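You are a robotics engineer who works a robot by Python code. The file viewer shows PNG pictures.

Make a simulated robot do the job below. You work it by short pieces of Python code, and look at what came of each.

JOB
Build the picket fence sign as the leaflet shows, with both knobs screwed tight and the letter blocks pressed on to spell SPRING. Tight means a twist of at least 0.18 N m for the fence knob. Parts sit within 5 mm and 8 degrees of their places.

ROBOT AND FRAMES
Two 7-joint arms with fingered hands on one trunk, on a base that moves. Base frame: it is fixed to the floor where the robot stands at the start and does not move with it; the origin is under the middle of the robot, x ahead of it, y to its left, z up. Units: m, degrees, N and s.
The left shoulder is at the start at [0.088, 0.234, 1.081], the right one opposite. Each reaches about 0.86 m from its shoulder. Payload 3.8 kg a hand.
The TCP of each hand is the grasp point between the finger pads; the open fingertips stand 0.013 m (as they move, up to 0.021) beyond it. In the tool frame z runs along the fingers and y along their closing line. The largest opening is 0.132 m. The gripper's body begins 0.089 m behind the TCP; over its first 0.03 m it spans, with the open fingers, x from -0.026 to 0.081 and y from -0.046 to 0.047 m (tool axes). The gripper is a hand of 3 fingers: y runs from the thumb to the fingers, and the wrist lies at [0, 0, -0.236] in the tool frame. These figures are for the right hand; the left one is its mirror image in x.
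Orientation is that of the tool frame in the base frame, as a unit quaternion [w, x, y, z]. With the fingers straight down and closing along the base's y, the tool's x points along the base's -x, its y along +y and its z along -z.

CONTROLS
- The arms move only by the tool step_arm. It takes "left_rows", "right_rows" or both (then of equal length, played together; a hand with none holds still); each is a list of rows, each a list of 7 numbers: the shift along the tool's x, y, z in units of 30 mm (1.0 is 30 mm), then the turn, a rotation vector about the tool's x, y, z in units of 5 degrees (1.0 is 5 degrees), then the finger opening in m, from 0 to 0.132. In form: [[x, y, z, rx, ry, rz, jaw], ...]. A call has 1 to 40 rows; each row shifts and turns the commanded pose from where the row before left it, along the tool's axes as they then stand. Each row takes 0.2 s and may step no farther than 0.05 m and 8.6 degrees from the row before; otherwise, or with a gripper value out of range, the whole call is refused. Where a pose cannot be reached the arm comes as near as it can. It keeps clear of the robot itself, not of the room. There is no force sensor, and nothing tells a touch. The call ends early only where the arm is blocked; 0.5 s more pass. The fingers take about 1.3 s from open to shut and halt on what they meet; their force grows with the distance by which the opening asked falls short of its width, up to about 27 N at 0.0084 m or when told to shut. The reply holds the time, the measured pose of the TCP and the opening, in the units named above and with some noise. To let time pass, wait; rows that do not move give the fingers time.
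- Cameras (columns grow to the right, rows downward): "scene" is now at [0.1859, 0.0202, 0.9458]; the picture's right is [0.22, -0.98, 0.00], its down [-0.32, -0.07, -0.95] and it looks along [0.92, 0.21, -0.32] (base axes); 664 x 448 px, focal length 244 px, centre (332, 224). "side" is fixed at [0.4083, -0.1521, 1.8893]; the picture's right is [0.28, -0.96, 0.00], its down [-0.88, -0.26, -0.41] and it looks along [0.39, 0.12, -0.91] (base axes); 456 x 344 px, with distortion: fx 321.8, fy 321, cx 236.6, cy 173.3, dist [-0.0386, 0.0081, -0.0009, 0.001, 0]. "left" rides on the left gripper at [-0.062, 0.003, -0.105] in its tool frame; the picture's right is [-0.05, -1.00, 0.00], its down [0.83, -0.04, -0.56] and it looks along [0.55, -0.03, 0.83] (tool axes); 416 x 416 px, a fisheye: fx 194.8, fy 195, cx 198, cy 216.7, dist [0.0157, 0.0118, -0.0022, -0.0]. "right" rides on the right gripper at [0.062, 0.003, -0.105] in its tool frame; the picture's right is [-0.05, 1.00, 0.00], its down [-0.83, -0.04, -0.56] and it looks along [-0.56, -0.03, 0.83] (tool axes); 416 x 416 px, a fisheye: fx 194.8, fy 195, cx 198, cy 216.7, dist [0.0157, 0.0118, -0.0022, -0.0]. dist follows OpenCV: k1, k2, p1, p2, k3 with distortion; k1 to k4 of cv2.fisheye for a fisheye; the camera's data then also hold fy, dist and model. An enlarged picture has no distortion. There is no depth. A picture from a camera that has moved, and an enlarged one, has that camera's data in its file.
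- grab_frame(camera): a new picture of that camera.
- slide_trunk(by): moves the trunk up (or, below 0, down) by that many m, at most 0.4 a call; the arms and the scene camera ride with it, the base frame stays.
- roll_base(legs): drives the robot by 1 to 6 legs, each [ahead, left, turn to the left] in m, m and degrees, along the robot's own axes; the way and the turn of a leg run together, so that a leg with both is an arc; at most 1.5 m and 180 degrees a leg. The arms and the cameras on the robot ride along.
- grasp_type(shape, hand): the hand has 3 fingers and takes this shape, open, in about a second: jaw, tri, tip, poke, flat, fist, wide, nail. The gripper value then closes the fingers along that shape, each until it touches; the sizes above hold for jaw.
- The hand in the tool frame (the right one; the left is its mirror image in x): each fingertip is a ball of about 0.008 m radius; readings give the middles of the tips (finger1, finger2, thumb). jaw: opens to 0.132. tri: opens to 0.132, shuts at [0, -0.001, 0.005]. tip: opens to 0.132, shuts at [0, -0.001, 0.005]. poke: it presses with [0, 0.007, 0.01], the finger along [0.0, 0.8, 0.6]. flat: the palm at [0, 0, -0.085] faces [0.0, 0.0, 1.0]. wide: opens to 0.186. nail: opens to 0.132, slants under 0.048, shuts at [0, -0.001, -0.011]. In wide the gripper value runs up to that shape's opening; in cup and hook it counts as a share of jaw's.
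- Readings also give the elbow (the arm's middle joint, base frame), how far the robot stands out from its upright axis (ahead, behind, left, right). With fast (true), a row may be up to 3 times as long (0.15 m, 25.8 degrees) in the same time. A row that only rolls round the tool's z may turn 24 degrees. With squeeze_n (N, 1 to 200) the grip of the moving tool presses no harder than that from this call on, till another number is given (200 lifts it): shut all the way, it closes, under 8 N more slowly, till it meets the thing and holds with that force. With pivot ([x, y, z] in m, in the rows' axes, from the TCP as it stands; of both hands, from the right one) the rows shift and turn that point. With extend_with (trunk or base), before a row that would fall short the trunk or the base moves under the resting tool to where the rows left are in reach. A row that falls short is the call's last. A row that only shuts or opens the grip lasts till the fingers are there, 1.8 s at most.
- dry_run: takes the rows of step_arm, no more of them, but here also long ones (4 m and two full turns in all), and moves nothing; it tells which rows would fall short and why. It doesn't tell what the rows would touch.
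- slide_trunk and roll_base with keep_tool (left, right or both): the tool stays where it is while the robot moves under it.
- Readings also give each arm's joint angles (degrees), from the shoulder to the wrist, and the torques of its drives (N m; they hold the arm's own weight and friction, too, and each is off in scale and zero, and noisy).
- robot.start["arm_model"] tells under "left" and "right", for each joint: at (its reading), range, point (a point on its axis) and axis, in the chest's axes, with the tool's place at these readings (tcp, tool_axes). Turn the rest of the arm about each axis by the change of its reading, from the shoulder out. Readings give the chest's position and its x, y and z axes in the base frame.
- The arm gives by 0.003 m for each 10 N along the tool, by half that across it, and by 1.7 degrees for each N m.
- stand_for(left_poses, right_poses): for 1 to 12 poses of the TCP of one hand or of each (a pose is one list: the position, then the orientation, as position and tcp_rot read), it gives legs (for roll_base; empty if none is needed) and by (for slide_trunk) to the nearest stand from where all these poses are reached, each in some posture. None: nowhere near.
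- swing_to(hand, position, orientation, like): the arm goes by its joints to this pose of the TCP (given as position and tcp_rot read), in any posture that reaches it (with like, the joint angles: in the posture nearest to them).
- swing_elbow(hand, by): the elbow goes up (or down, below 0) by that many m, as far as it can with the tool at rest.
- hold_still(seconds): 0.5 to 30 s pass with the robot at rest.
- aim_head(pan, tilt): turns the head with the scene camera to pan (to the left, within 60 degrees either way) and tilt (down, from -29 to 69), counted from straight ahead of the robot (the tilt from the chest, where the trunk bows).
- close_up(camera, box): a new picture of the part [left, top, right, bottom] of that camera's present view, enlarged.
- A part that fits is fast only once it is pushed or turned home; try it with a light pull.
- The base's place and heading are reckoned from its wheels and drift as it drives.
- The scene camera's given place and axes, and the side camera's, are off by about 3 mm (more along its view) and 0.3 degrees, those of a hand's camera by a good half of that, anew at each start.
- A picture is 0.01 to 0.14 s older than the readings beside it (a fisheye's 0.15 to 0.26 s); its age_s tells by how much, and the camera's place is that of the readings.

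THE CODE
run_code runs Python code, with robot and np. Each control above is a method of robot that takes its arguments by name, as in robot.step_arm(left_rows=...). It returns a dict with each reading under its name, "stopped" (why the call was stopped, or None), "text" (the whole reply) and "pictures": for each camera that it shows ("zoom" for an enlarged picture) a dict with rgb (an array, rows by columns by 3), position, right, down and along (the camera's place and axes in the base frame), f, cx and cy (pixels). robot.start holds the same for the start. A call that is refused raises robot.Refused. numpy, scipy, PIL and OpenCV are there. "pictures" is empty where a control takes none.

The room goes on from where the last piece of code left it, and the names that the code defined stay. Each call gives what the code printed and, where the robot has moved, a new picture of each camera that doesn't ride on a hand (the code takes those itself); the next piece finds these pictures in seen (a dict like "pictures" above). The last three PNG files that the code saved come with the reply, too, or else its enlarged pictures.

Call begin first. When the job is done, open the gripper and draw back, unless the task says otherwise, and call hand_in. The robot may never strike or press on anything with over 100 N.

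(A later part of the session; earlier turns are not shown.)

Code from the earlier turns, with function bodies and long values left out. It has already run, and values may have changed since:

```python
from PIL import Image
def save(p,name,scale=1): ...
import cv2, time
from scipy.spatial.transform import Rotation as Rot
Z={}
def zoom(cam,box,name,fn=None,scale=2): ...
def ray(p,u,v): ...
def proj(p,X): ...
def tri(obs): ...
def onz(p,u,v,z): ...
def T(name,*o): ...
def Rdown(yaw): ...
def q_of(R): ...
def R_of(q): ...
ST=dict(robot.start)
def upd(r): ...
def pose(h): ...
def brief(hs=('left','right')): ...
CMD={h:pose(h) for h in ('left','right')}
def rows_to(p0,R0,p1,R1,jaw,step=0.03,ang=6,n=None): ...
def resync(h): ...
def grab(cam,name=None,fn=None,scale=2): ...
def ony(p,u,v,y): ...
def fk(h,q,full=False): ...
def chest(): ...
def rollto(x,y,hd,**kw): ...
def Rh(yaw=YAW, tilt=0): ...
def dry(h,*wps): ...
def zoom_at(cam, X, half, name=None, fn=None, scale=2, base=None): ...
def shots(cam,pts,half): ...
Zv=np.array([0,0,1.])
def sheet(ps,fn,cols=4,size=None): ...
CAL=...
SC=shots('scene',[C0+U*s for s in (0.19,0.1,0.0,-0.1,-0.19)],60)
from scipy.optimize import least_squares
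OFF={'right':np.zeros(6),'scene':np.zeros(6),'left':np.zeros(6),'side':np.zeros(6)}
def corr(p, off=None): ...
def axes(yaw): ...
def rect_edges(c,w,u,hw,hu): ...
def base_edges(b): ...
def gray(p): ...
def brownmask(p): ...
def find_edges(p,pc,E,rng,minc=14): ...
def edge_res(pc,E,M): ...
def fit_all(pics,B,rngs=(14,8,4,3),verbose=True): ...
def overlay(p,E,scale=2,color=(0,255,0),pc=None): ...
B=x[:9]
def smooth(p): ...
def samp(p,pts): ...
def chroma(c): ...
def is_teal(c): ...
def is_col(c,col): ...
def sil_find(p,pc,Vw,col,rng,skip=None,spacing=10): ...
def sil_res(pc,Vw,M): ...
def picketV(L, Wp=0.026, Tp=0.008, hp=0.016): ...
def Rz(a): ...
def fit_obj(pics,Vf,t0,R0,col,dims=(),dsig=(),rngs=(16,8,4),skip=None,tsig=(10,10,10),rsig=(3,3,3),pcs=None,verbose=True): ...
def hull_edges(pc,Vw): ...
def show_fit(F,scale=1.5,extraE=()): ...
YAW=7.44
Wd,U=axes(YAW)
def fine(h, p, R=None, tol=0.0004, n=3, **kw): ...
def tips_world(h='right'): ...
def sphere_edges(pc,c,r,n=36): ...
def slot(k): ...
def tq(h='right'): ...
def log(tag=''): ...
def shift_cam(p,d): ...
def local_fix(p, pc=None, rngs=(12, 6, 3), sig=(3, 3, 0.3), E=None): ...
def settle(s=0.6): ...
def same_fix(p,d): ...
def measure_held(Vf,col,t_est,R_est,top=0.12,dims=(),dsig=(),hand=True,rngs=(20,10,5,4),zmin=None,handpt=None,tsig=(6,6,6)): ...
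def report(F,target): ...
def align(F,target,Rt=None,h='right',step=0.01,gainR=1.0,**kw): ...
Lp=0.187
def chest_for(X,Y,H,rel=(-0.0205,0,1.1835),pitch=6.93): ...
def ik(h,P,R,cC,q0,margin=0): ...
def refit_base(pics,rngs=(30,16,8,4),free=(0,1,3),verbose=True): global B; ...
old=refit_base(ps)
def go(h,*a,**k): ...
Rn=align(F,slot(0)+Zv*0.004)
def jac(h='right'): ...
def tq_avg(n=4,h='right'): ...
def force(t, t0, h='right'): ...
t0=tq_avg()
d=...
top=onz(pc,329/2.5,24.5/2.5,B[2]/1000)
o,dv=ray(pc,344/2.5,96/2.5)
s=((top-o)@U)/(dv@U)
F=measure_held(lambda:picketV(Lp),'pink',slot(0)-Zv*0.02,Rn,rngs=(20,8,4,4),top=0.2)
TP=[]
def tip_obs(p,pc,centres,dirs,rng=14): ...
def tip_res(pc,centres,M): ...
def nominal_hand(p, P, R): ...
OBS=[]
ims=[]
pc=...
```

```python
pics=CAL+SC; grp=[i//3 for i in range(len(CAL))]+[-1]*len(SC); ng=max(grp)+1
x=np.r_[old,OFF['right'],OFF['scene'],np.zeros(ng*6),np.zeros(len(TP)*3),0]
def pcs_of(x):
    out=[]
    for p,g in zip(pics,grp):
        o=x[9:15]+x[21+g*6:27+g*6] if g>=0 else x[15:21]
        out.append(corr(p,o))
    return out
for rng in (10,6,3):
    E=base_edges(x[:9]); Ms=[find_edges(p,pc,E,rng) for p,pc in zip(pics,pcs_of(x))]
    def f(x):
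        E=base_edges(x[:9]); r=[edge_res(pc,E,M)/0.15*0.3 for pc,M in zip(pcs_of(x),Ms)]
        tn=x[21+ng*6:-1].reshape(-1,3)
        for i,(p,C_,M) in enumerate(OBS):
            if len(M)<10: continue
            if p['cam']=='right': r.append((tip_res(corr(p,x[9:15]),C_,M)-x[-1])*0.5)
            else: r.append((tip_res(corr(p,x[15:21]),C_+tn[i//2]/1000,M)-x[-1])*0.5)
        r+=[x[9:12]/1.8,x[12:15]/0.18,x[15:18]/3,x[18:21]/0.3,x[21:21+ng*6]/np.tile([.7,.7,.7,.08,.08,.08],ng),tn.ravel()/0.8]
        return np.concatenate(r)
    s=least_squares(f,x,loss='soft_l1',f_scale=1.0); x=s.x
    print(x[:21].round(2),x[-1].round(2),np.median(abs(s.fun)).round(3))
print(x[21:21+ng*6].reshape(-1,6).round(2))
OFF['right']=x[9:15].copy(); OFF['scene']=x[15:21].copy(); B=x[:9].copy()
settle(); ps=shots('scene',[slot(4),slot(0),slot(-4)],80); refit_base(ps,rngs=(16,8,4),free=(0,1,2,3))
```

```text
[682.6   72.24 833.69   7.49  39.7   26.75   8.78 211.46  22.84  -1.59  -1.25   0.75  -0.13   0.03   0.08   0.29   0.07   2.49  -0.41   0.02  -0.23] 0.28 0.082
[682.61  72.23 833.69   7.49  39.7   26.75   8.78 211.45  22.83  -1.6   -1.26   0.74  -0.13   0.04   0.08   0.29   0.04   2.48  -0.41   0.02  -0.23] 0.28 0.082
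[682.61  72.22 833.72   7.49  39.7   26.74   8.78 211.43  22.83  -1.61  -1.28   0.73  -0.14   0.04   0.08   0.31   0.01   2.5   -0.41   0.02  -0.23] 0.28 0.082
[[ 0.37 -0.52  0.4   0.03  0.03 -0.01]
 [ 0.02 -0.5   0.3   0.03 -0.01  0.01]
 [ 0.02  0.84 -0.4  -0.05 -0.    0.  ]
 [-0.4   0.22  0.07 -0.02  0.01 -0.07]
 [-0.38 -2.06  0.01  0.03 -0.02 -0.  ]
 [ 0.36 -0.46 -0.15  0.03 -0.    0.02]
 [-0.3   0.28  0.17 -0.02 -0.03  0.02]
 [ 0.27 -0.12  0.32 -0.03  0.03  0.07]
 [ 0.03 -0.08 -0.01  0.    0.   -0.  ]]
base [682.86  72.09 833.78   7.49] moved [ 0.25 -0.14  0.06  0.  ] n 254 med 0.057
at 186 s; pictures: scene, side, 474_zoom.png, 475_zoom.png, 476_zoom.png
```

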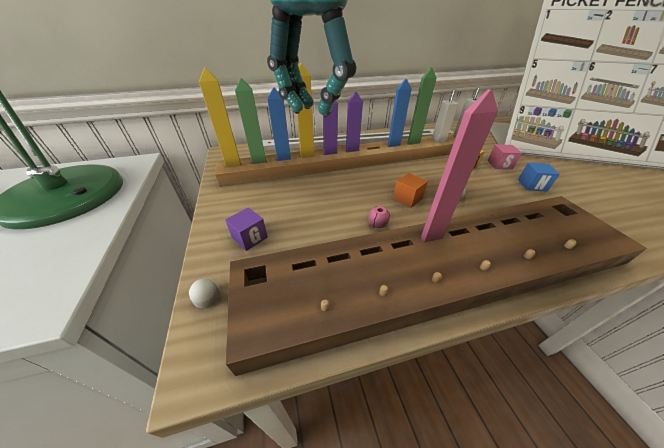

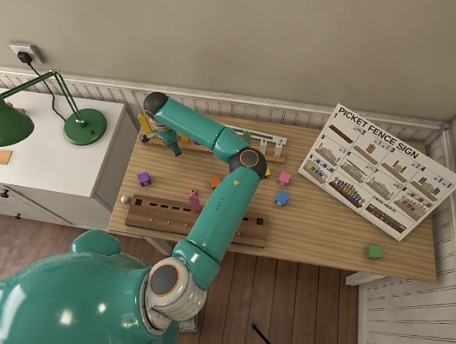

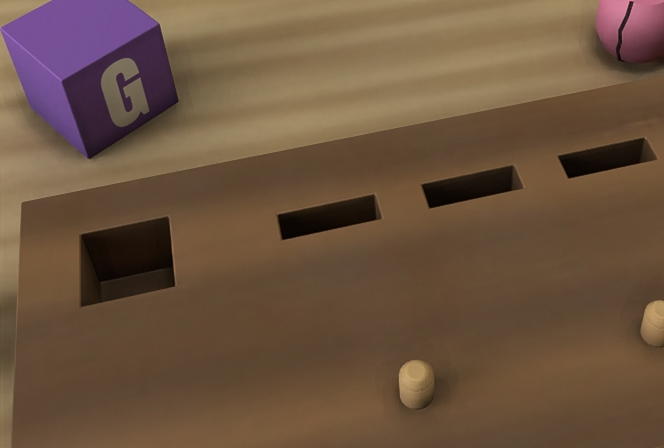

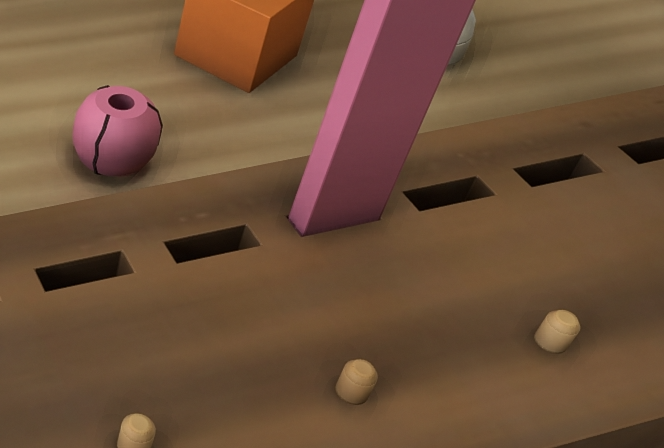

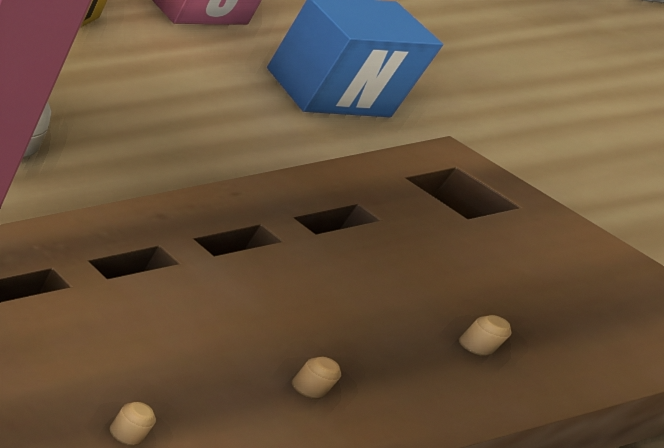

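```python
YAW=B[3]; Wd,U=axes(YAW)
LEN={'pink':0.186,'yellow':0.171,'green':0.156,'blue':0.141,'purple':0.126}
COL={'y':'yellow','g':'green','b':'blue','p':'purple'}
RIDX={'y1':6,'g1':5,'b1':4,'y2':3,'p1':2,'p2':1,'b2':-1,'g2':-2}
RACK0=np.array([0.9511,0.0718,0.8106])
def cur_yaw(h='right'):
    # yaw in the sense of Rh(), unwrapped with the wrist's reading
    R=CMD[h][1]; y=np.degrees(np.arctan2(R[1,1],R[0,1])); guess=YAW+75-ST[h+'_joint angles'][6]
    return y+360*np.round((guess-y)/360)
def goy(p,yaw,tilt=0,**k):
    y0=cur_yaw(); p0=CMD['right'][0]; p=np.array(p,float); n=int(np.ceil(abs(yaw-y0)/150+1e-9)) or 1
    k.setdefault('ang',8); k.setdefault('quiet',True)
    for i in range(1,n+1): r=go('right',p0+(p-p0)*i/n,Rh(y0+(yaw-y0)*i/n,tilt),**k)
    return r
def approach_picket(n,flip,gd=0.038,tilt=0):
    col=COL[n[0]]; L=LEN[col]; foot=RACK0+U*RIDX[n]*0.0457; yaw=YAW+180*flip
    P=CMD['right'][0]
    if P[2]<1.025: go('right',[P[0],P[1],1.03],quiet=True)
    top=foot+Zv*(L+0.03); top[2]=max(top[2],1.005)
    mid=top-Wd*0.06; mid[2]=1.03
    goy(mid,yaw,tilt,jaw=0.04); goy(top,yaw,tilt); settle(0.7)
    a=shots('right',[foot+Zv*L*0.7],75); b=shots('scene',[foot+Zv*L*0.6],95)
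    F=fit_obj(a+b,lambda:picketV(L),foot,Rz(YAW),col,rngs=(16,8,4,4),skip=lambda X:X[2]<0.836,tsig=(2,2,1.5),rsig=(.7,.7,.7))
    G=F['t']+F['R'][:,2]*(L-gd); print('grip at',G,'foot',F['t'])
    sgn=-1 if flip else 1
    go('right',G+Wd*0.0007*sgn+Zv*0.045,quiet=True); go('right',G+Wd*0.0007*sgn,step=0.015,quiet=True); settle(0.7)
    a=shots('right',[G-Zv*0.02],75); b=shots('scene',[G-Zv*0.02],75)
    F=fit_obj(a+b,lambda:picketV(L),F['t'],F['R'],col,rngs=(8,4,4),skip=lambda X:X[2]<0.836,tsig=(2,2,1.5),rsig=(.3,.3,.3))
    P,R=pose('right'); G=F['t']+F['R'][:,2]*(L-gd); print('picket in tool frame (meas)',(R.T@(G-P)*1000).round(1),'(cmd)',(R.T@(G-CMD['right'][0])*1000).round(1),ST['right_joint angles'])
    ims=show_fit(F,1.0,sum([sphere_edges(F['pcs'][1],c,0.008) for c in tips_world()],[]))
    return F,ims
print(cur_yaw())
dry('right',([0.86,0.33,1.03],Rh(YAW)),([0.915,0.344,1.012],Rh(YAW)),([0.915,0.344,0.94],Rh(YAW)))
```

```text
47.44
4 every row is in reach
right fingertips at the last pose, as now bent (base frame): [[0.929, 0.358, 0.936], [0.932, 0.334, 0.936], [0.894, 0.341, 0.937]]
at 186 s; pictures: scene, side
```

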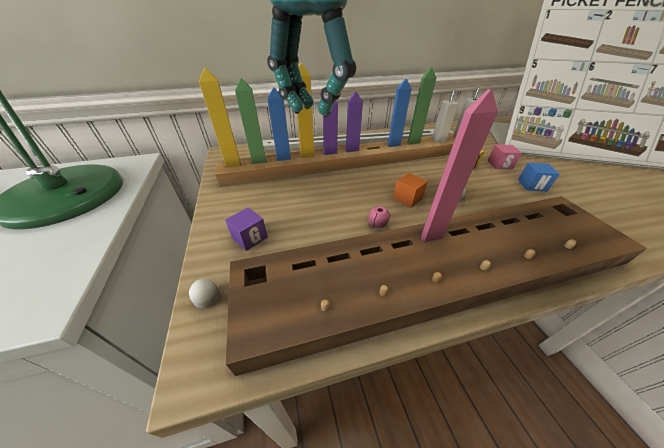

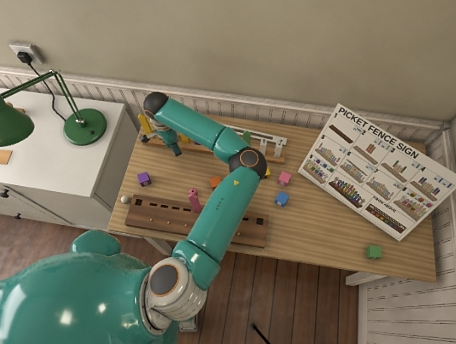

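```python
F,ims=approach_picket('y1',0); sheet(ims,'a.png',2)
```

```text
fit d [ 0.51  1.75 -3.05  0.02 -0.23  1.46] n/med [(27, 0.16), (68, 0.12)]
grip at [0.9153 0.3454 0.9405] foot [0.9158 0.3454 0.8075]
fit d [-1.23 -0.35 -0.88 -0.09  0.   -0.21] n/med [(54, 0.16), (60, 0.15)]
picket in tool frame (meas) [2.5 0.8 2.7] (cmd) [ 0.  -1.9  0.9] [92.4, 19.8, -66.3, 32.7, 82.6, -89.9, 45.1]
at 192 s; pictures: scene, side, a.png
```

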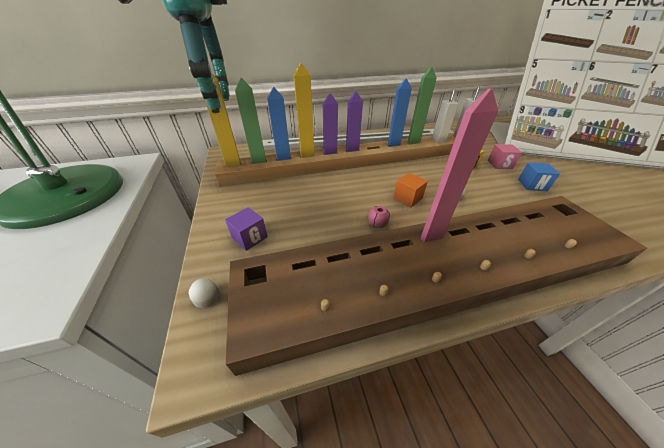

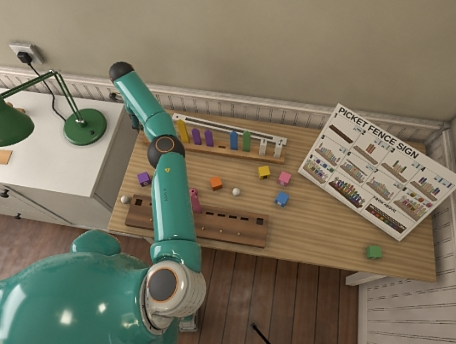

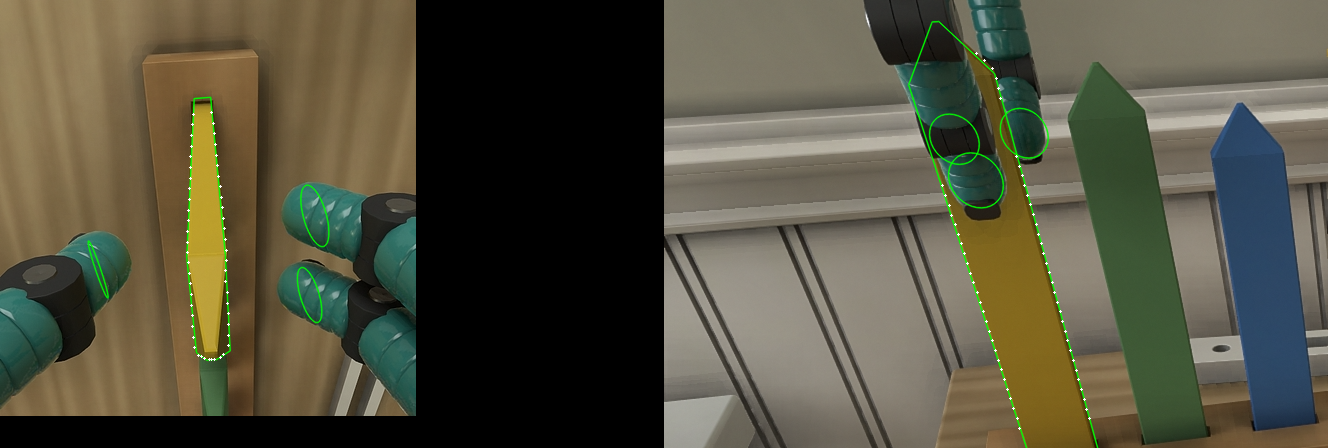

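```python
def true_pose(h='right',n=4,amp=0.002):
    P,R=CMD[h]; es=[pose(h)[0]-P]
    for i in range(n):
        go(h,P+Zv*amp*(1-i%2),quiet=True,extra=2); es.append(pose(h)[0]-CMD[h][0])
    settle(0.5)
    return P+np.mean(es,0),pose(h)[1]
def trim_grip(F,Vf,col,gz,want=(0,-0.0005,0),skipz=0.836,rsig=(.3,.3,.3),hand_half=75,tsig=(2,2,1.5)):
    P,R=true_pose(); G=F['t']+F['R'][:,2]*gz
    a=shots('right',[G-Zv*0.02],hand_half); b=shots('scene',[G-Zv*0.02],75)
    F=fit_obj([nominal_hand(a[0],P,R)]+b,Vf,F['t'],F['R'],col,rngs=(8,4,4),skip=lambda X:X[2]<skipz,tsig=tsig,rsig=rsig)
    G=F['t']+F['R'][:,2]*gz; e=R.T@(G-P)-np.array(want); print('true-cmd',((P-CMD['right'][0])*1000).round(1),'grip error in tool frame',(e*1000).round(1))
    T_=CMD['right'][0]+R@e
    go('right',T_+Zv*0.003,quiet=True); go('right',T_,quiet=True,extra=2)
    return F
def close_lift(sq=20,up=0.04):
    go('right',jaw=0.0,squeeze_n=sq,extra=1,quiet=True); print('shut at',ST['right_gripper_width'],ST['right_fingertips'])
    t0=tq_avg(2); P=CMD['right'][0]
    go('right',P+Zv*0.008,step=0.004,extra=1,quiet=True); f=force(tq_avg(2),t0); print('pull force',f)
    if f[2]>5: raise RuntimeError('stuck')
    go('right',P+Zv*up,step=0.008,extra=1,quiet=True)
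L=LEN['yellow']
F=trim_grip(F,lambda:picketV(L),'yellow',L-0.038)
close_lift()
P=CMD['right'][0]
sheet(shots('right',[P-Zv*0.02],70)+shots('scene',[P-Zv*0.05],110),'a.png',2)
```

```text
fit d [-1.34 -0.36  1.23  0.03  0.06 -0.19] n/med [(56, 0.14), (57, 0.16)]
true-cmd [-1.9 -1.1  1.5] grip error in tool frame [ 0.6 -0.6  1.2]
shut at 0.0056 [[0.012, 0.0094, 0.0049], [-0.0118, 0.01, 0.0052], [0.0, -0.0091, 0.0021]]
pull force [-0.  -0.  -0.1]
at 202 s; pictures: scene, side, a.png
```

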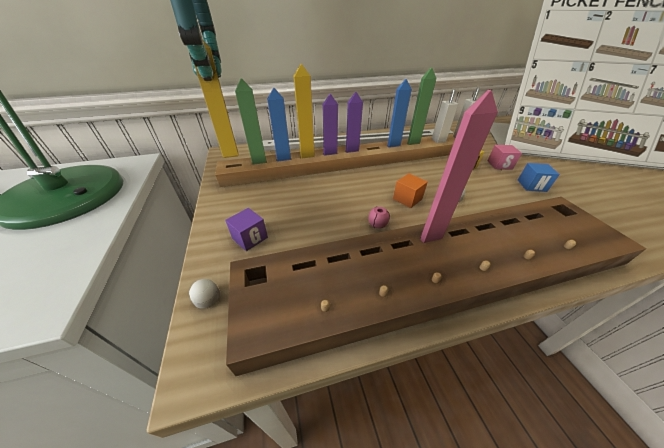

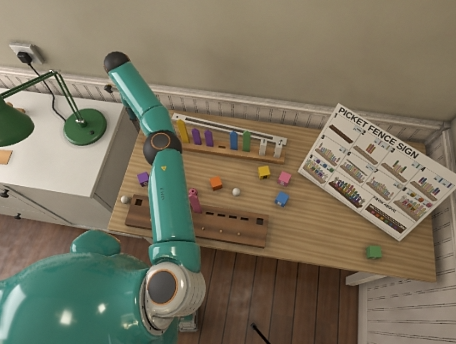

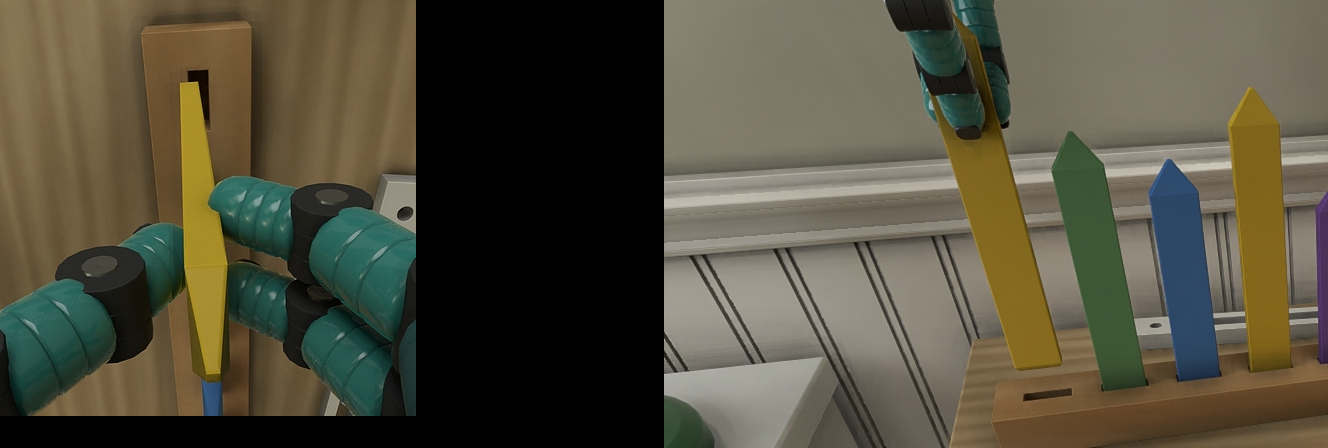

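```python
def elbow_ok():
    if ST['right_joint angles'][5]<-104 and ST['right_joint angles'][3]>100:
        upd(robot.swing_elbow(hand='right',by=0.06)); print('elbow up',ST['right_joint angles'])
def held_est(hl,lean=3.4):
    P,R=CMD['right']; Rl=R@Rot.from_euler('x',-lean,degrees=True).as_matrix()
    return P+Rl[:,2]*hl, (Rl@R.T)@Rz(YAW)
def carry_picket(col,k,flip,gd=0.038):
    L=LEN[col]; hl=L-gd; zt=B[2]/1000+0.05+hl; P=CMD['right'][0]; yaw=YAW+180*flip; sgn=-1 if flip else 1
    s=slot(k); 
    m1=P-Wd*0.10; m1[2]=max(zt,P[2]); m2=s+Wd*0.08; m2[2]=zt
    go('right',[P[0],P[1],max(zt,P[2])],quiet=True) if False else None
    goy(P-Wd*0.03+Zv*0.01,yaw,step=0.02); goy(m1,yaw,step=0.025); goy(m2,yaw,step=0.025); elbow_ok()
    t=s+Wd*0.004*sgn; t[2]=zt; goy(t,yaw,step=0.02); goy(t-Zv*0.032,yaw,step=0.015); settle(1.5)
    te,Re=held_est(hl); Vf=lambda:picketV(L)
    F=measure_held(Vf,col,te,Re,rngs=(40,20,10,5,4)); report(F,s)
    return line_up(F,Vf,col,s)
def line_up(F,Vf,col,s,hs=(0.009,0.004,0.0015),tol=0.3,**mk):
    for i,h in enumerate(hs):
        Rn=align(F,s+Zv*h,gainR=1 if i<len(hs)-1 else 0)
        F=measure_held(Vf,col,s+Zv*h,Rn,rngs=(20,10,5,4) if i==0 else (10,5,4),**mk); e,rv=report(F,s)
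    for i in range(3):
        if max(abs(e@U),abs(e@Wd))<tol+0.15 and abs(rv[2])<0.7: break
        Rn=align(F,s+Zv*(hs[-1]+0.003),gainR=1 if abs(rv).max()>0.5 else 0); go('right',CMD['right'][0]-Zv*0.003,quiet=True,step=0.002)
        F=measure_held(Vf,col,s+Zv*hs[-1],Rn,rngs=(10,5,4),**mk); e,rv=report(F,s)
    return F
def insert(F,s,depth=0.0205,press=12):
    t0=tq_avg(4); e=s-F['t']; h=-e[2]; e[2]=0; P=CMD['right'][0]+e*0.6
    go('right',P-Zv*(h+0.0035),step=0.002,quiet=True,extra=1); f=force(tq_avg(3),t0); print('entry force',f)
    if f[2]<-3.0:
        go('right',P+Zv*0.001,step=0.002,quiet=True); print('DID NOT ENTER'); return False
    for d in (0.010,0.017,depth+0.002,depth+0.005,depth+0.008):
        go('right',P-Zv*(h+d),step=0.003,quiet=True,extra=1); f=force(tq_avg(2),t0); print('depth',round(d*1000,1),'force',f)
        if f[2]<-press: break
    if d<depth: print('JAMMED'); return False
    go('right',P-Zv*(h+depth+0.001),step=0.003,quiet=True,extra=1)
    return True
def release(up=0.075,jaw=0.04):
    go('right',jaw=jaw,extra=1,quiet=True); go('right',CMD['right'][0]+Zv*up,step=0.02,quiet=True)
F=carry_picket('yellow',1,0)
print(ST['right_joint angles'])
sheet(show_fit(F,1.0),'a.png',2)
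```

```text
[('scene', array([-0., -0.,  0.]), 67, 0.06), ('hand', array([ 0.1, -0.3, -1.4]), 34, 0.06)]
fit d [-11.54  -0.75   3.29  -0.6    4.57   0.92] n/med [(50, 0.03), (52, 0.06), (33, 0.05)]
foot - slot (w,u,z) mm [ 0.35  0.76 21.52] lean about (w,u,z) deg [0.03 1.2  0.92]
[('scene', array([ 0. , -0.1,  0.1]), 60, 0.06), ('hand', array([-1. ,  0.1,  0. ]), 32, 0.07)]
fit d [ 0.36 -0.94  0.7  -0.36  0.04  0.22] n/med [(48, 0.03), (49, 0.04), (31, 0.06)]
foot - slot (w,u,z) mm [ 0.23 -0.98  9.7 ] lean about (w,u,z) deg [-0.35  0.09  0.22]
[('scene', array([ 0. , -0.1,  0. ]), 52, 0.05), ('hand', array([ 0.2, -0. ,  0.4]), 32, 0.05)]
fit d [-0.41 -0.12  0.14  0.07 -0.07  0.19] n/med [(49, 0.03), (48, 0.06), (31, 0.08)]
foot - slot (w,u,z) mm [-0.42 -0.06  4.14] lean about (w,u,z) deg [ 0.06 -0.07  0.19]
[('scene', array([ 0., -0.,  0.]), 52, 0.05), ('hand', array([-0.6, -0.7,  2.1]), 32, 0.05)]
fit d [-0.06 -0.3  -0.34 -0.19 -0.26  0.2 ] n/med [(51, 0.03), (48, 0.08), (33, 0.11)]
foot - slot (w,u,z) mm [-0.1  -0.29  1.16] lean about (w,u,z) deg [-0.16 -0.31  0.4 ]
[72.3, 75.5, -59.6, 136.8, 90.6, -88.6, 92.7]
at 216 s; pictures: scene, side, a.png
```

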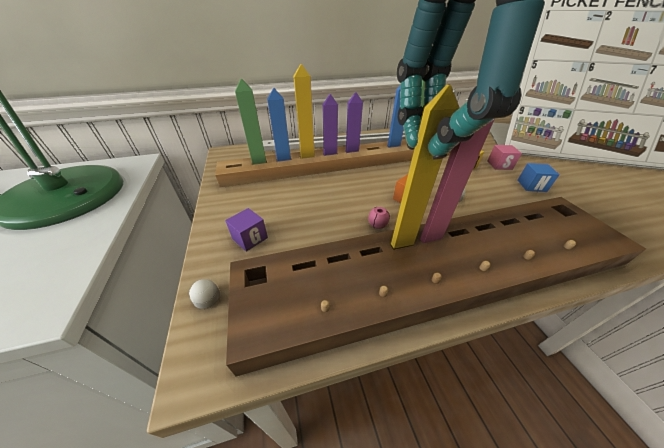

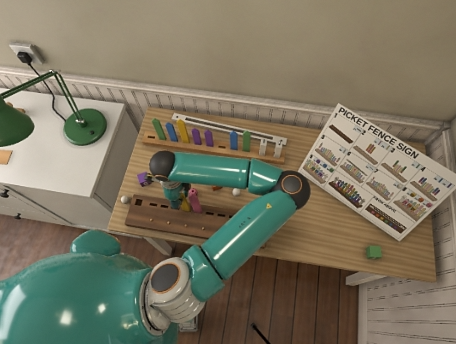

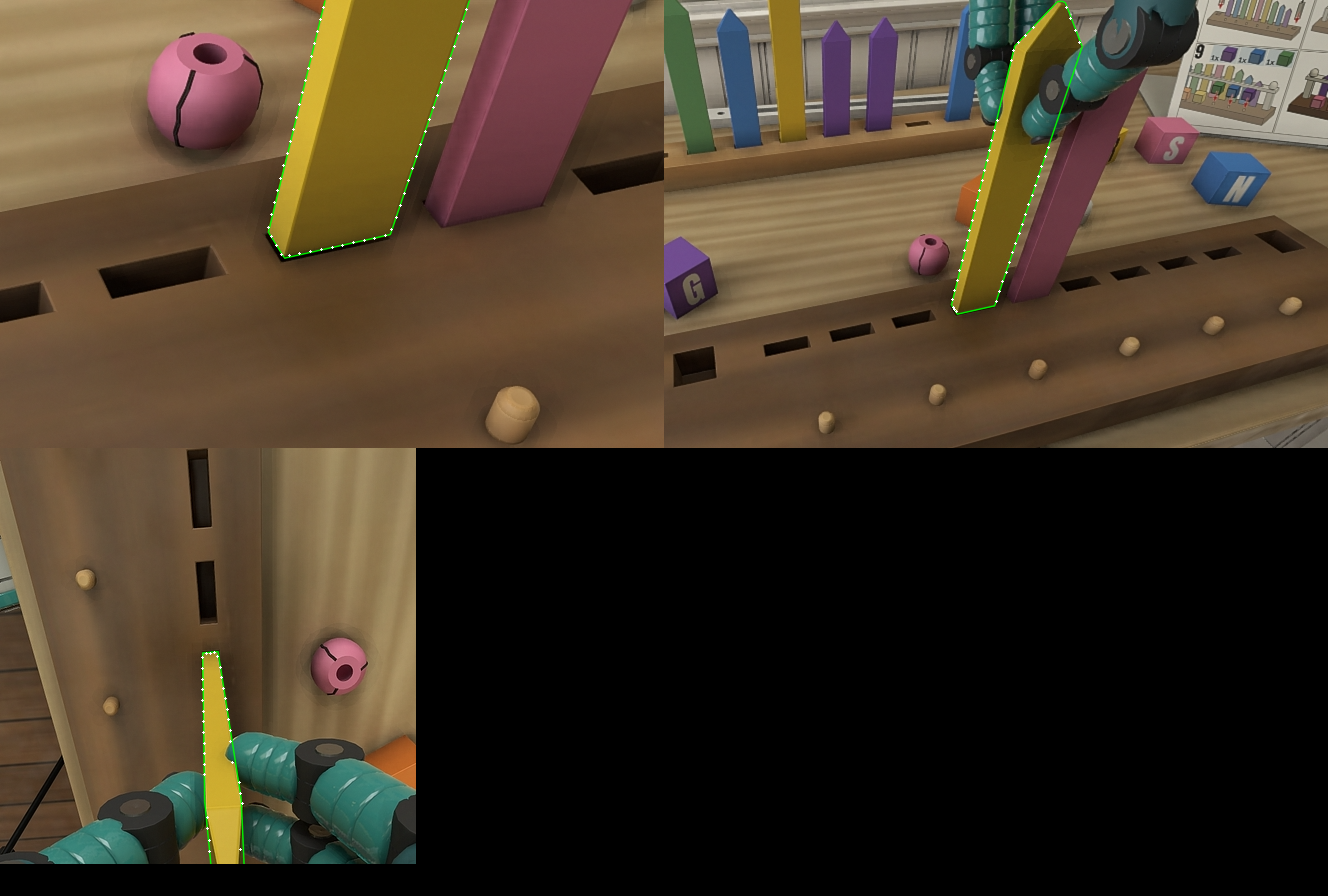

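```python
def held_est(hl,lean=2.0):
    P,R=CMD['right']; Rl=R@Rot.from_euler('x',lean,degrees=True).as_matrix()
    return P+Rl[:,2]*hl, (Rl@R.T)@Rz(YAW)
ok=insert(F,slot(1))
if ok:
    release()
    F,ims=approach_picket('y2',1); L=LEN['yellow']
    F=trim_grip(F,lambda:picketV(L),'yellow',L-0.038)
    sheet(ims,'a.png',2)
```

```text
entry force [-0.1 -0.2  0.9]
depth 10.0 force [-0.2 -0.1  0.8]
depth 17.0 force [ 0.  -0.1 -0.1]
depth 22.5 force [ 0.  -0.2 -4.7]
depth 25.5 force [  0.    0.5 -10.8]
depth 28.5 force [  0.1   0.8 -16.5]
fit d [-0.61  1.17 -2.93 -0.05  0.16 -1.15] n/med [(26, 0.2), (61, 0.24)]
grip at [0.933  0.209  0.9407] foot [0.9326 0.2089 0.8077]
fit d [ 0.28 -0.11  2.13 -0.05 -0.21  0.23] n/med [(54, 0.12), (44, 0.2)]
picket in tool frame (meas) [ 2.2 -1.7 -1.2] (cmd) [-0.  -0.5 -2.1] [81.8, 43.8, -61.9, 62.3, 82.4, -92.7, -131.7]
fit d [-0.45 -0.05 -0.66 -0.03  0.13  0.08] n/med [(55, 0.11), (43, 0.21)]
true-cmd [-1.8  1.3  1.2] grip error in tool frame [ 1.5 -1.4 -0.2]
at 245 s; pictures: scene, side, a.png
```

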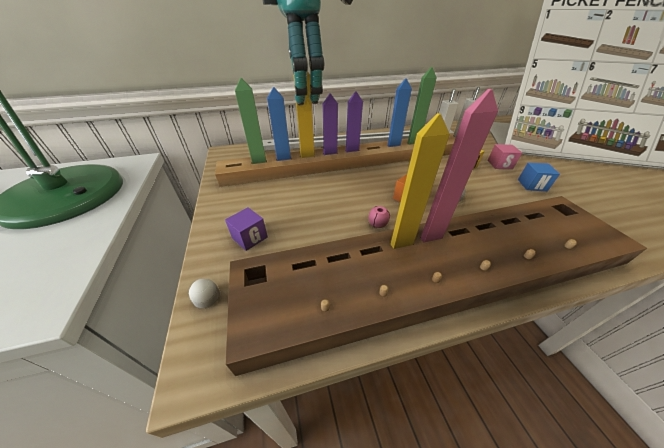

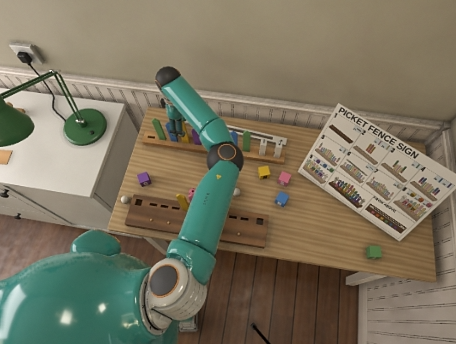

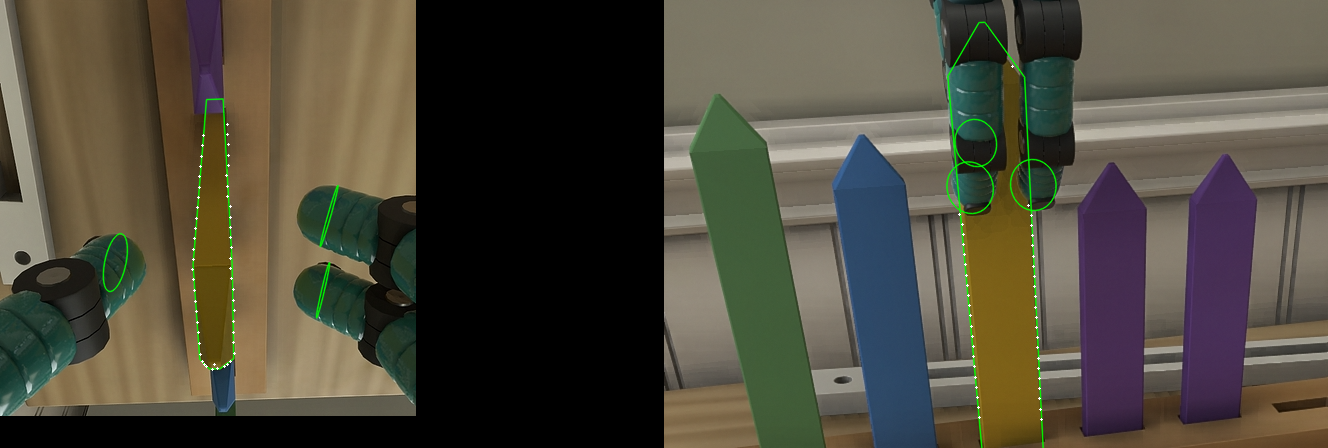

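```python
close_lift()
F=carry_picket('yellow',-1,1)
print(ST['right_joint angles'])
sheet(show_fit(F,1.0),'a.png',2)
```

```text
shut at 0.0044 [[0.012, 0.0109, 0.006], [-0.0119, 0.0116, 0.0047], [-0.0001, -0.0084, 0.004]]
pull force [-0.3  0.1 -0.7]
[('scene', array([-0., -0.,  0.]), 67, 0.07), ('hand', array([-1.2, -0.1, 10.1]), 35, 0.04)]
fit d [-2.93  2.04  2.93 -0.1   0.03  1.02] n/med [(47, 0.05), (62, 0.1), (38, 0.09)]
foot - slot (w,u,z) mm [-2.    2.41 21.01] lean about (w,u,z) deg [-0.08 -1.96  1.02]
[('scene', array([-0. , -0. ,  0.1]), 62, 0.06), ('hand', array([-0.1,  0.2, -0.1]), 32, 0.06)]
fit d [ 0.4  -0.45 -1.42 -0.16 -0.1  -0.16] n/med [(50, 0.04), (59, 0.11), (39, 0.07)]
foot - slot (w,u,z) mm [ 0.34 -0.5   7.58] lean about (w,u,z) deg [-0.17 -0.08 -0.16]
[('scene', array([-0.,  0.,  0.]), 59, 0.06), ('hand', array([-0.9,  1. ,  0.4]), 31, 0.08)]
fit d [ 0.06 -0.08  0.94 -0.18 -0.11 -0.  ] n/med [(49, 0.04), (57, 0.1), (40, 0.1)]
foot - slot (w,u,z) mm [ 0.05 -0.09  4.94] lean about (w,u,z) deg [-0.19 -0.09 -0.  ]
[('scene', array([-0.1,  0. ,  0.1]), 58, 0.06), ('hand', array([-0.1,  0. ,  0.6]), 30, 0.09)]
fit d [ 0.21 -0.37  0.14  0.09  0.11 -0.13] n/med [(50, 0.03), (56, 0.1), (40, 0.07)]
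foot - slot (w,u,z) mm [ 0.16 -0.39  1.64] lean about (w,u,z) deg [-0.09  0.01 -0.14]
[58.9, 91.2, -49.6, 136.1, 96.2, -85.2, -104.3]
at 264 s; pictures: scene, side, a.png
```

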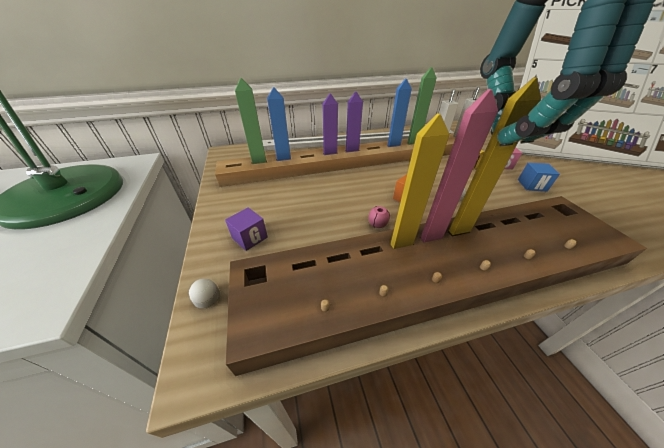

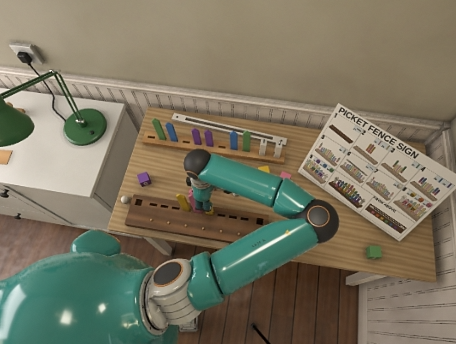

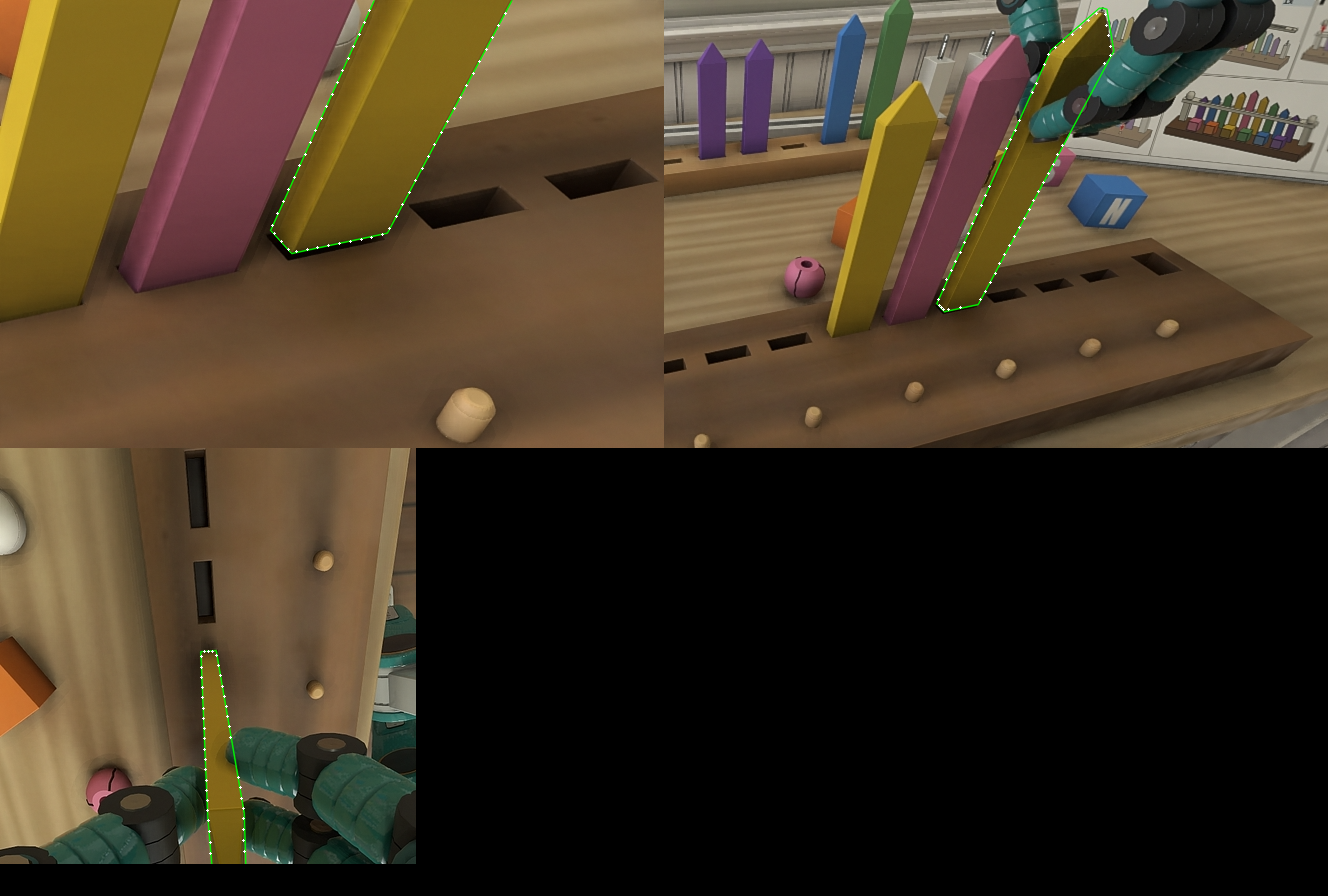

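```python
def do_picket(n,k,flip):
    global F
    col=COL[n[0]]; L=LEN[col]
    F,ims=approach_picket(n,flip)
    F=trim_grip(F,lambda:picketV(L),col,L-0.038)
    close_lift()
    if not 0.002<ST['right_gripper_width']<0.009: raise RuntimeError('odd grip')
    F=carry_picket(col,k,flip)
    sheet(show_fit(F,1.0),'a.png',2)
    return F
ok=insert(F,slot(-1))
if ok:
    release()
    F=do_picket('g2',-2,1)
```

```text
entry force [-0.1 -0.   0.9]
depth 10.0 force [-0.1 -0.   0.1]
depth 17.0 force [-0.2 -0.1  0.7]
depth 22.5 force [-0.3  0.3 -4.4]
depth 25.5 force [  0.    0.1 -10.5]
depth 28.5 force [  0.2   0.2 -14.7]
fit d [ 0.85 -0.29 -2.85 -0.12 -0.12 -0.15] n/med [(19, 0.23), (46, 0.13)]
grip at [ 0.9636 -0.0189  0.9257] foot [ 0.9639 -0.0191  0.8077]
fit d [-0.61  0.11  0.12 -0.    0.24  0.42] n/med [(49, 0.16), (40, 0.1)]
picket in tool frame (meas) [-0.2 -2.6  1.3] (cmd) [-0.1 -0.6 -0.1] [66.6, 68.3, -54.7, 68.8, 85.6, -89.3, -152.1]
fit d [-1.19  0.57  0.26 -0.04 -0.09  0.07] n/med [(50, 0.08), (39, 0.1)]
true-cmd [-2.   0.2  1.5] grip error in tool frame [-0.5 -0.8  1.1]
shut at 0.0064 [[0.0124, 0.0102, 0.0054], [-0.0118, 0.0099, 0.0035], [0.0001, -0.0101, 0.0029]]
pull force [-0.1 -0.2 -0.3]
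[('scene', array([-0.2,  0.1,  0.2]), 63, 0.05), ('hand', array([-0.4, -0.3,  0.5]), 35, 0.11)]
fit d [-2.68  1.12  2.6  -0.21  0.42  1.9 ] n/med [(52, 0.05), (59, 0.14), (28, 0.12)]
foot - slot (w,u,z) mm [-2.4   1.46 20.67] lean about (w,u,z) deg [-0.12 -1.55  1.91]
[('scene', array([-0.1,  0.2,  0.3]), 56, 0.05), ('hand', array([-0.4,  0.2, -0.3]), 29, 0.12)]
fit d [-0.13 -0.18  0.54 -0.24 -0.13  0.37] n/med [(55, 0.06), (54, 0.15), (31, 0.11)]
foot - slot (w,u,z) mm [-0.15 -0.16  9.54] lean about (w,u,z) deg [-0.25 -0.1   0.37]
[('scene', array([-0.1,  0.1,  0.2]), 56, 0.06), ('hand', array([-0.3,  0.7,  0.2]), 29, 0.16)]
fit d [ 0.83 -0.05  0.54  0.47 -0.11 -0.03] n/med [(56, 0.09), (50, 0.19), (30, 0.09)]
foot - slot (w,u,z) mm [ 0.82 -0.16  4.54] lean about (w,u,z) deg [ 0.45 -0.17 -0.03]
[('scene', array([-0.1,  0.1,  0.2]), 47, 0.05), ('hand', array([-1.8,  1.4,  0.8]), 26, 0.17)]
fit d [-0.29  0.19  0.09 -0.05  0.03  0.08] n/med [(57, 0.08), (49, 0.2), (31, 0.09)]
foot - slot (w,u,z) mm [-0.26  0.23  1.59] lean about (w,u,z) deg [ 0.41 -0.13  0.05]
at 307 s; pictures: scene, side, a.png
```

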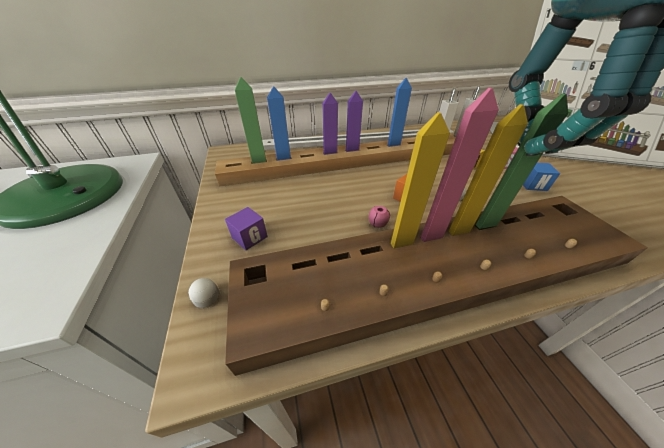

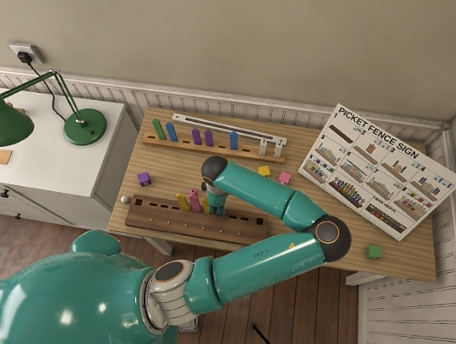

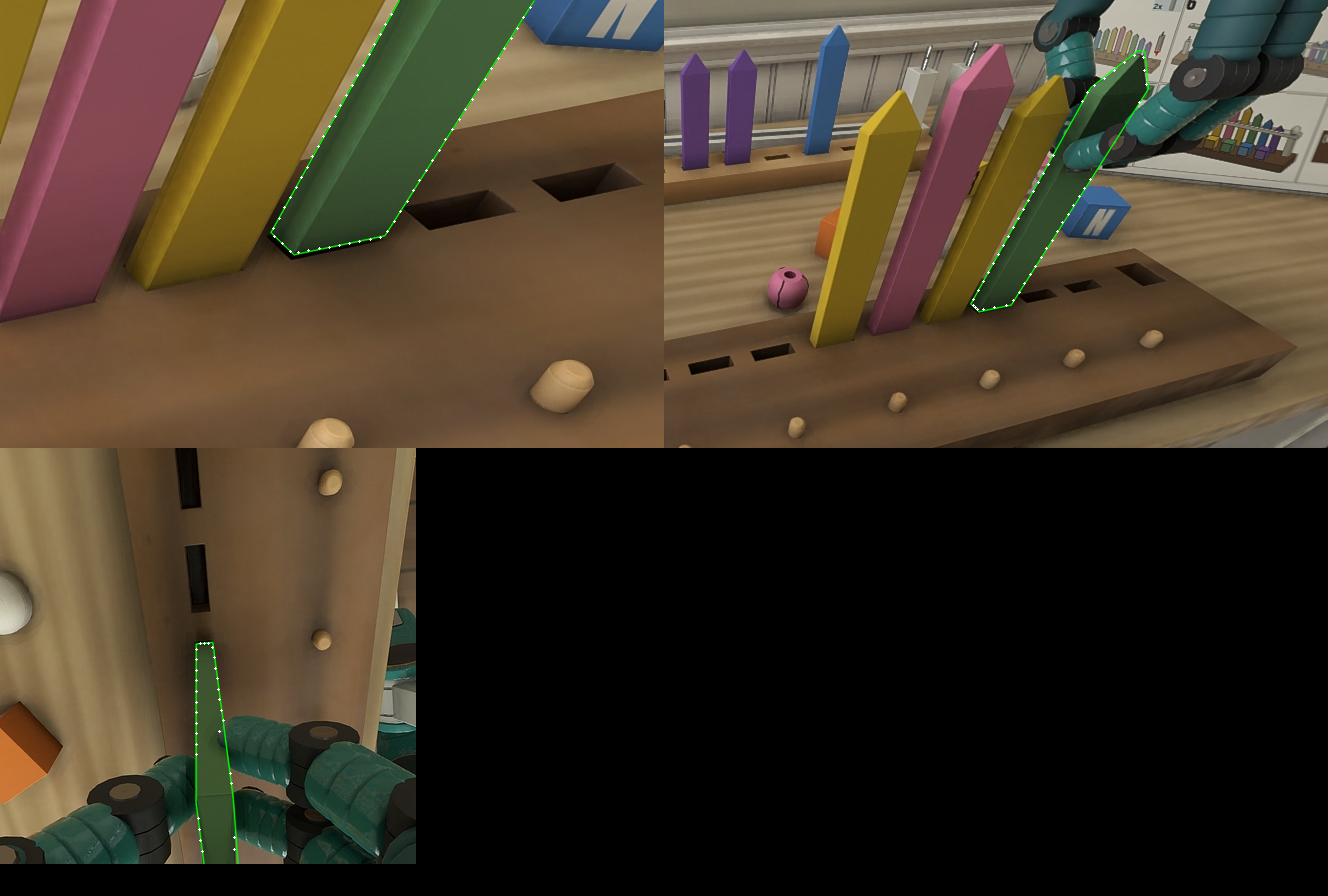

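```python
OCC={0,1,-1}
def free_edges(b=None):
    E=base_edges(B if b is None else b); out=[]
    for i,k in enumerate(list(range(-4,5))+['pr','pl']):
        if k not in OCC: out+=E[4*i:4*i+4]
    return out
_lf=local_fix
def local_fix(p,pc=None,rngs=(12,6,3),sig=(3,3,0.3),E=None): return _lf(p,pc,rngs,sig,free_edges() if E is None else E)
ok=insert(F,slot(-2))
if ok:
    release(); OCC.add(-2)
    F=do_picket('g1',2,0)
```

```text
entry force [-0.1 -0.  -0.2]
depth 10.0 force [-0.3 -0.1 -0.9]
depth 17.0 force [-0.5 -0.   0.6]
depth 22.5 force [-0.3 -0.2 -6.5]
depth 25.5 force [  0.1   0.3 -12.3]
fit d [-0.53  1.26 -2.97 -0.01 -0.02 -0.11] n/med [(25, 0.32), (56, 0.14)]
grip at [0.9207 0.2996 0.9256] foot [0.9208 0.2996 0.8076]
fit d [-0.2  -0.07 -0.4  -0.08 -0.1   0.64] n/med [(53, 0.07), (47, 0.16)]
picket in tool frame (meas) [ 0.4  2.1 -0. ] (cmd) [ 0.1 -1.1  0.4] [87.0, 28.6, -65.5, 45.9, 81.7, -89.9, 47.9]
fit d [-0.83 -0.18 -1.18  0.01 -0.06  0.18] n/med [(53, 0.07), (47, 0.18)]
true-cmd [-2.7 -0.9  0.5] grip error in tool frame [0.6 1.3 2.1]
shut at 0.0046 [[0.0123, 0.0109, 0.0042], [-0.0126, 0.0094, 0.0045], [-0.0007, -0.0083, 0.0036]]
pull force [-0.3  0.6 -0.8]
[('scene', array([-0.1, -0. ,  0.1]), 44, 0.06), ('hand', array([ 0.2, -1.2, -0.4]), 32, 0.05)]
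fit d [ 0.81 -0.69  3.53 -0.33 -0.34  1.32] n/med [(49, 0.05), (47, 0.16), (31, 0.13)]
foot - slot (w,u,z) mm [ 0.59 -0.79 21.6 ] lean about (w,u,z) deg [-0.4   1.71  1.31]
[('scene', array([-0.2,  0. ,  0.2]), 38, 0.05), ('hand', array([ 0.4, -0.4,  1.6]), 30, 0.08)]
fit d [-0.04  1.43  1.34  0.64  0.09  0.72] n/med [(54, 0.08), (45, 0.16), (30, 0.08)]
foot - slot (w,u,z) mm [ 0.15  1.43 10.34] lean about (w,u,z) deg [0.65 0.   0.72]
[('scene', array([-0.1, -0. ,  0.1]), 36, 0.04), ('hand', array([ 1. , -1.7, -0.1]), 33, 0.11)]
fit d [ 1.22 -0.03 -0.28  0.08 -0.45 -0.05] n/med [(56, 0.09), (40, 0.17), (31, 0.17)]
foot - slot (w,u,z) mm [ 1.21 -0.19  3.72] lean about (w,u,z) deg [ 0.02 -0.45 -0.05]
[('scene', array([-0. , -0. ,  0.1]), 35, 0.05), ('hand', array([ 1.4, -0.4,  0.4]), 29, 0.09)]
fit d [0.05 0.16 0.46 0.06 0.12 0.56] n/med [(55, 0.08), (41, 0.13), (30, 0.08)]
foot - slot (w,u,z) mm [0.07 0.15 1.96] lean about (w,u,z) deg [ 0.1  -0.34  0.51]
at 353 s; pictures: scene, side, a.png
```

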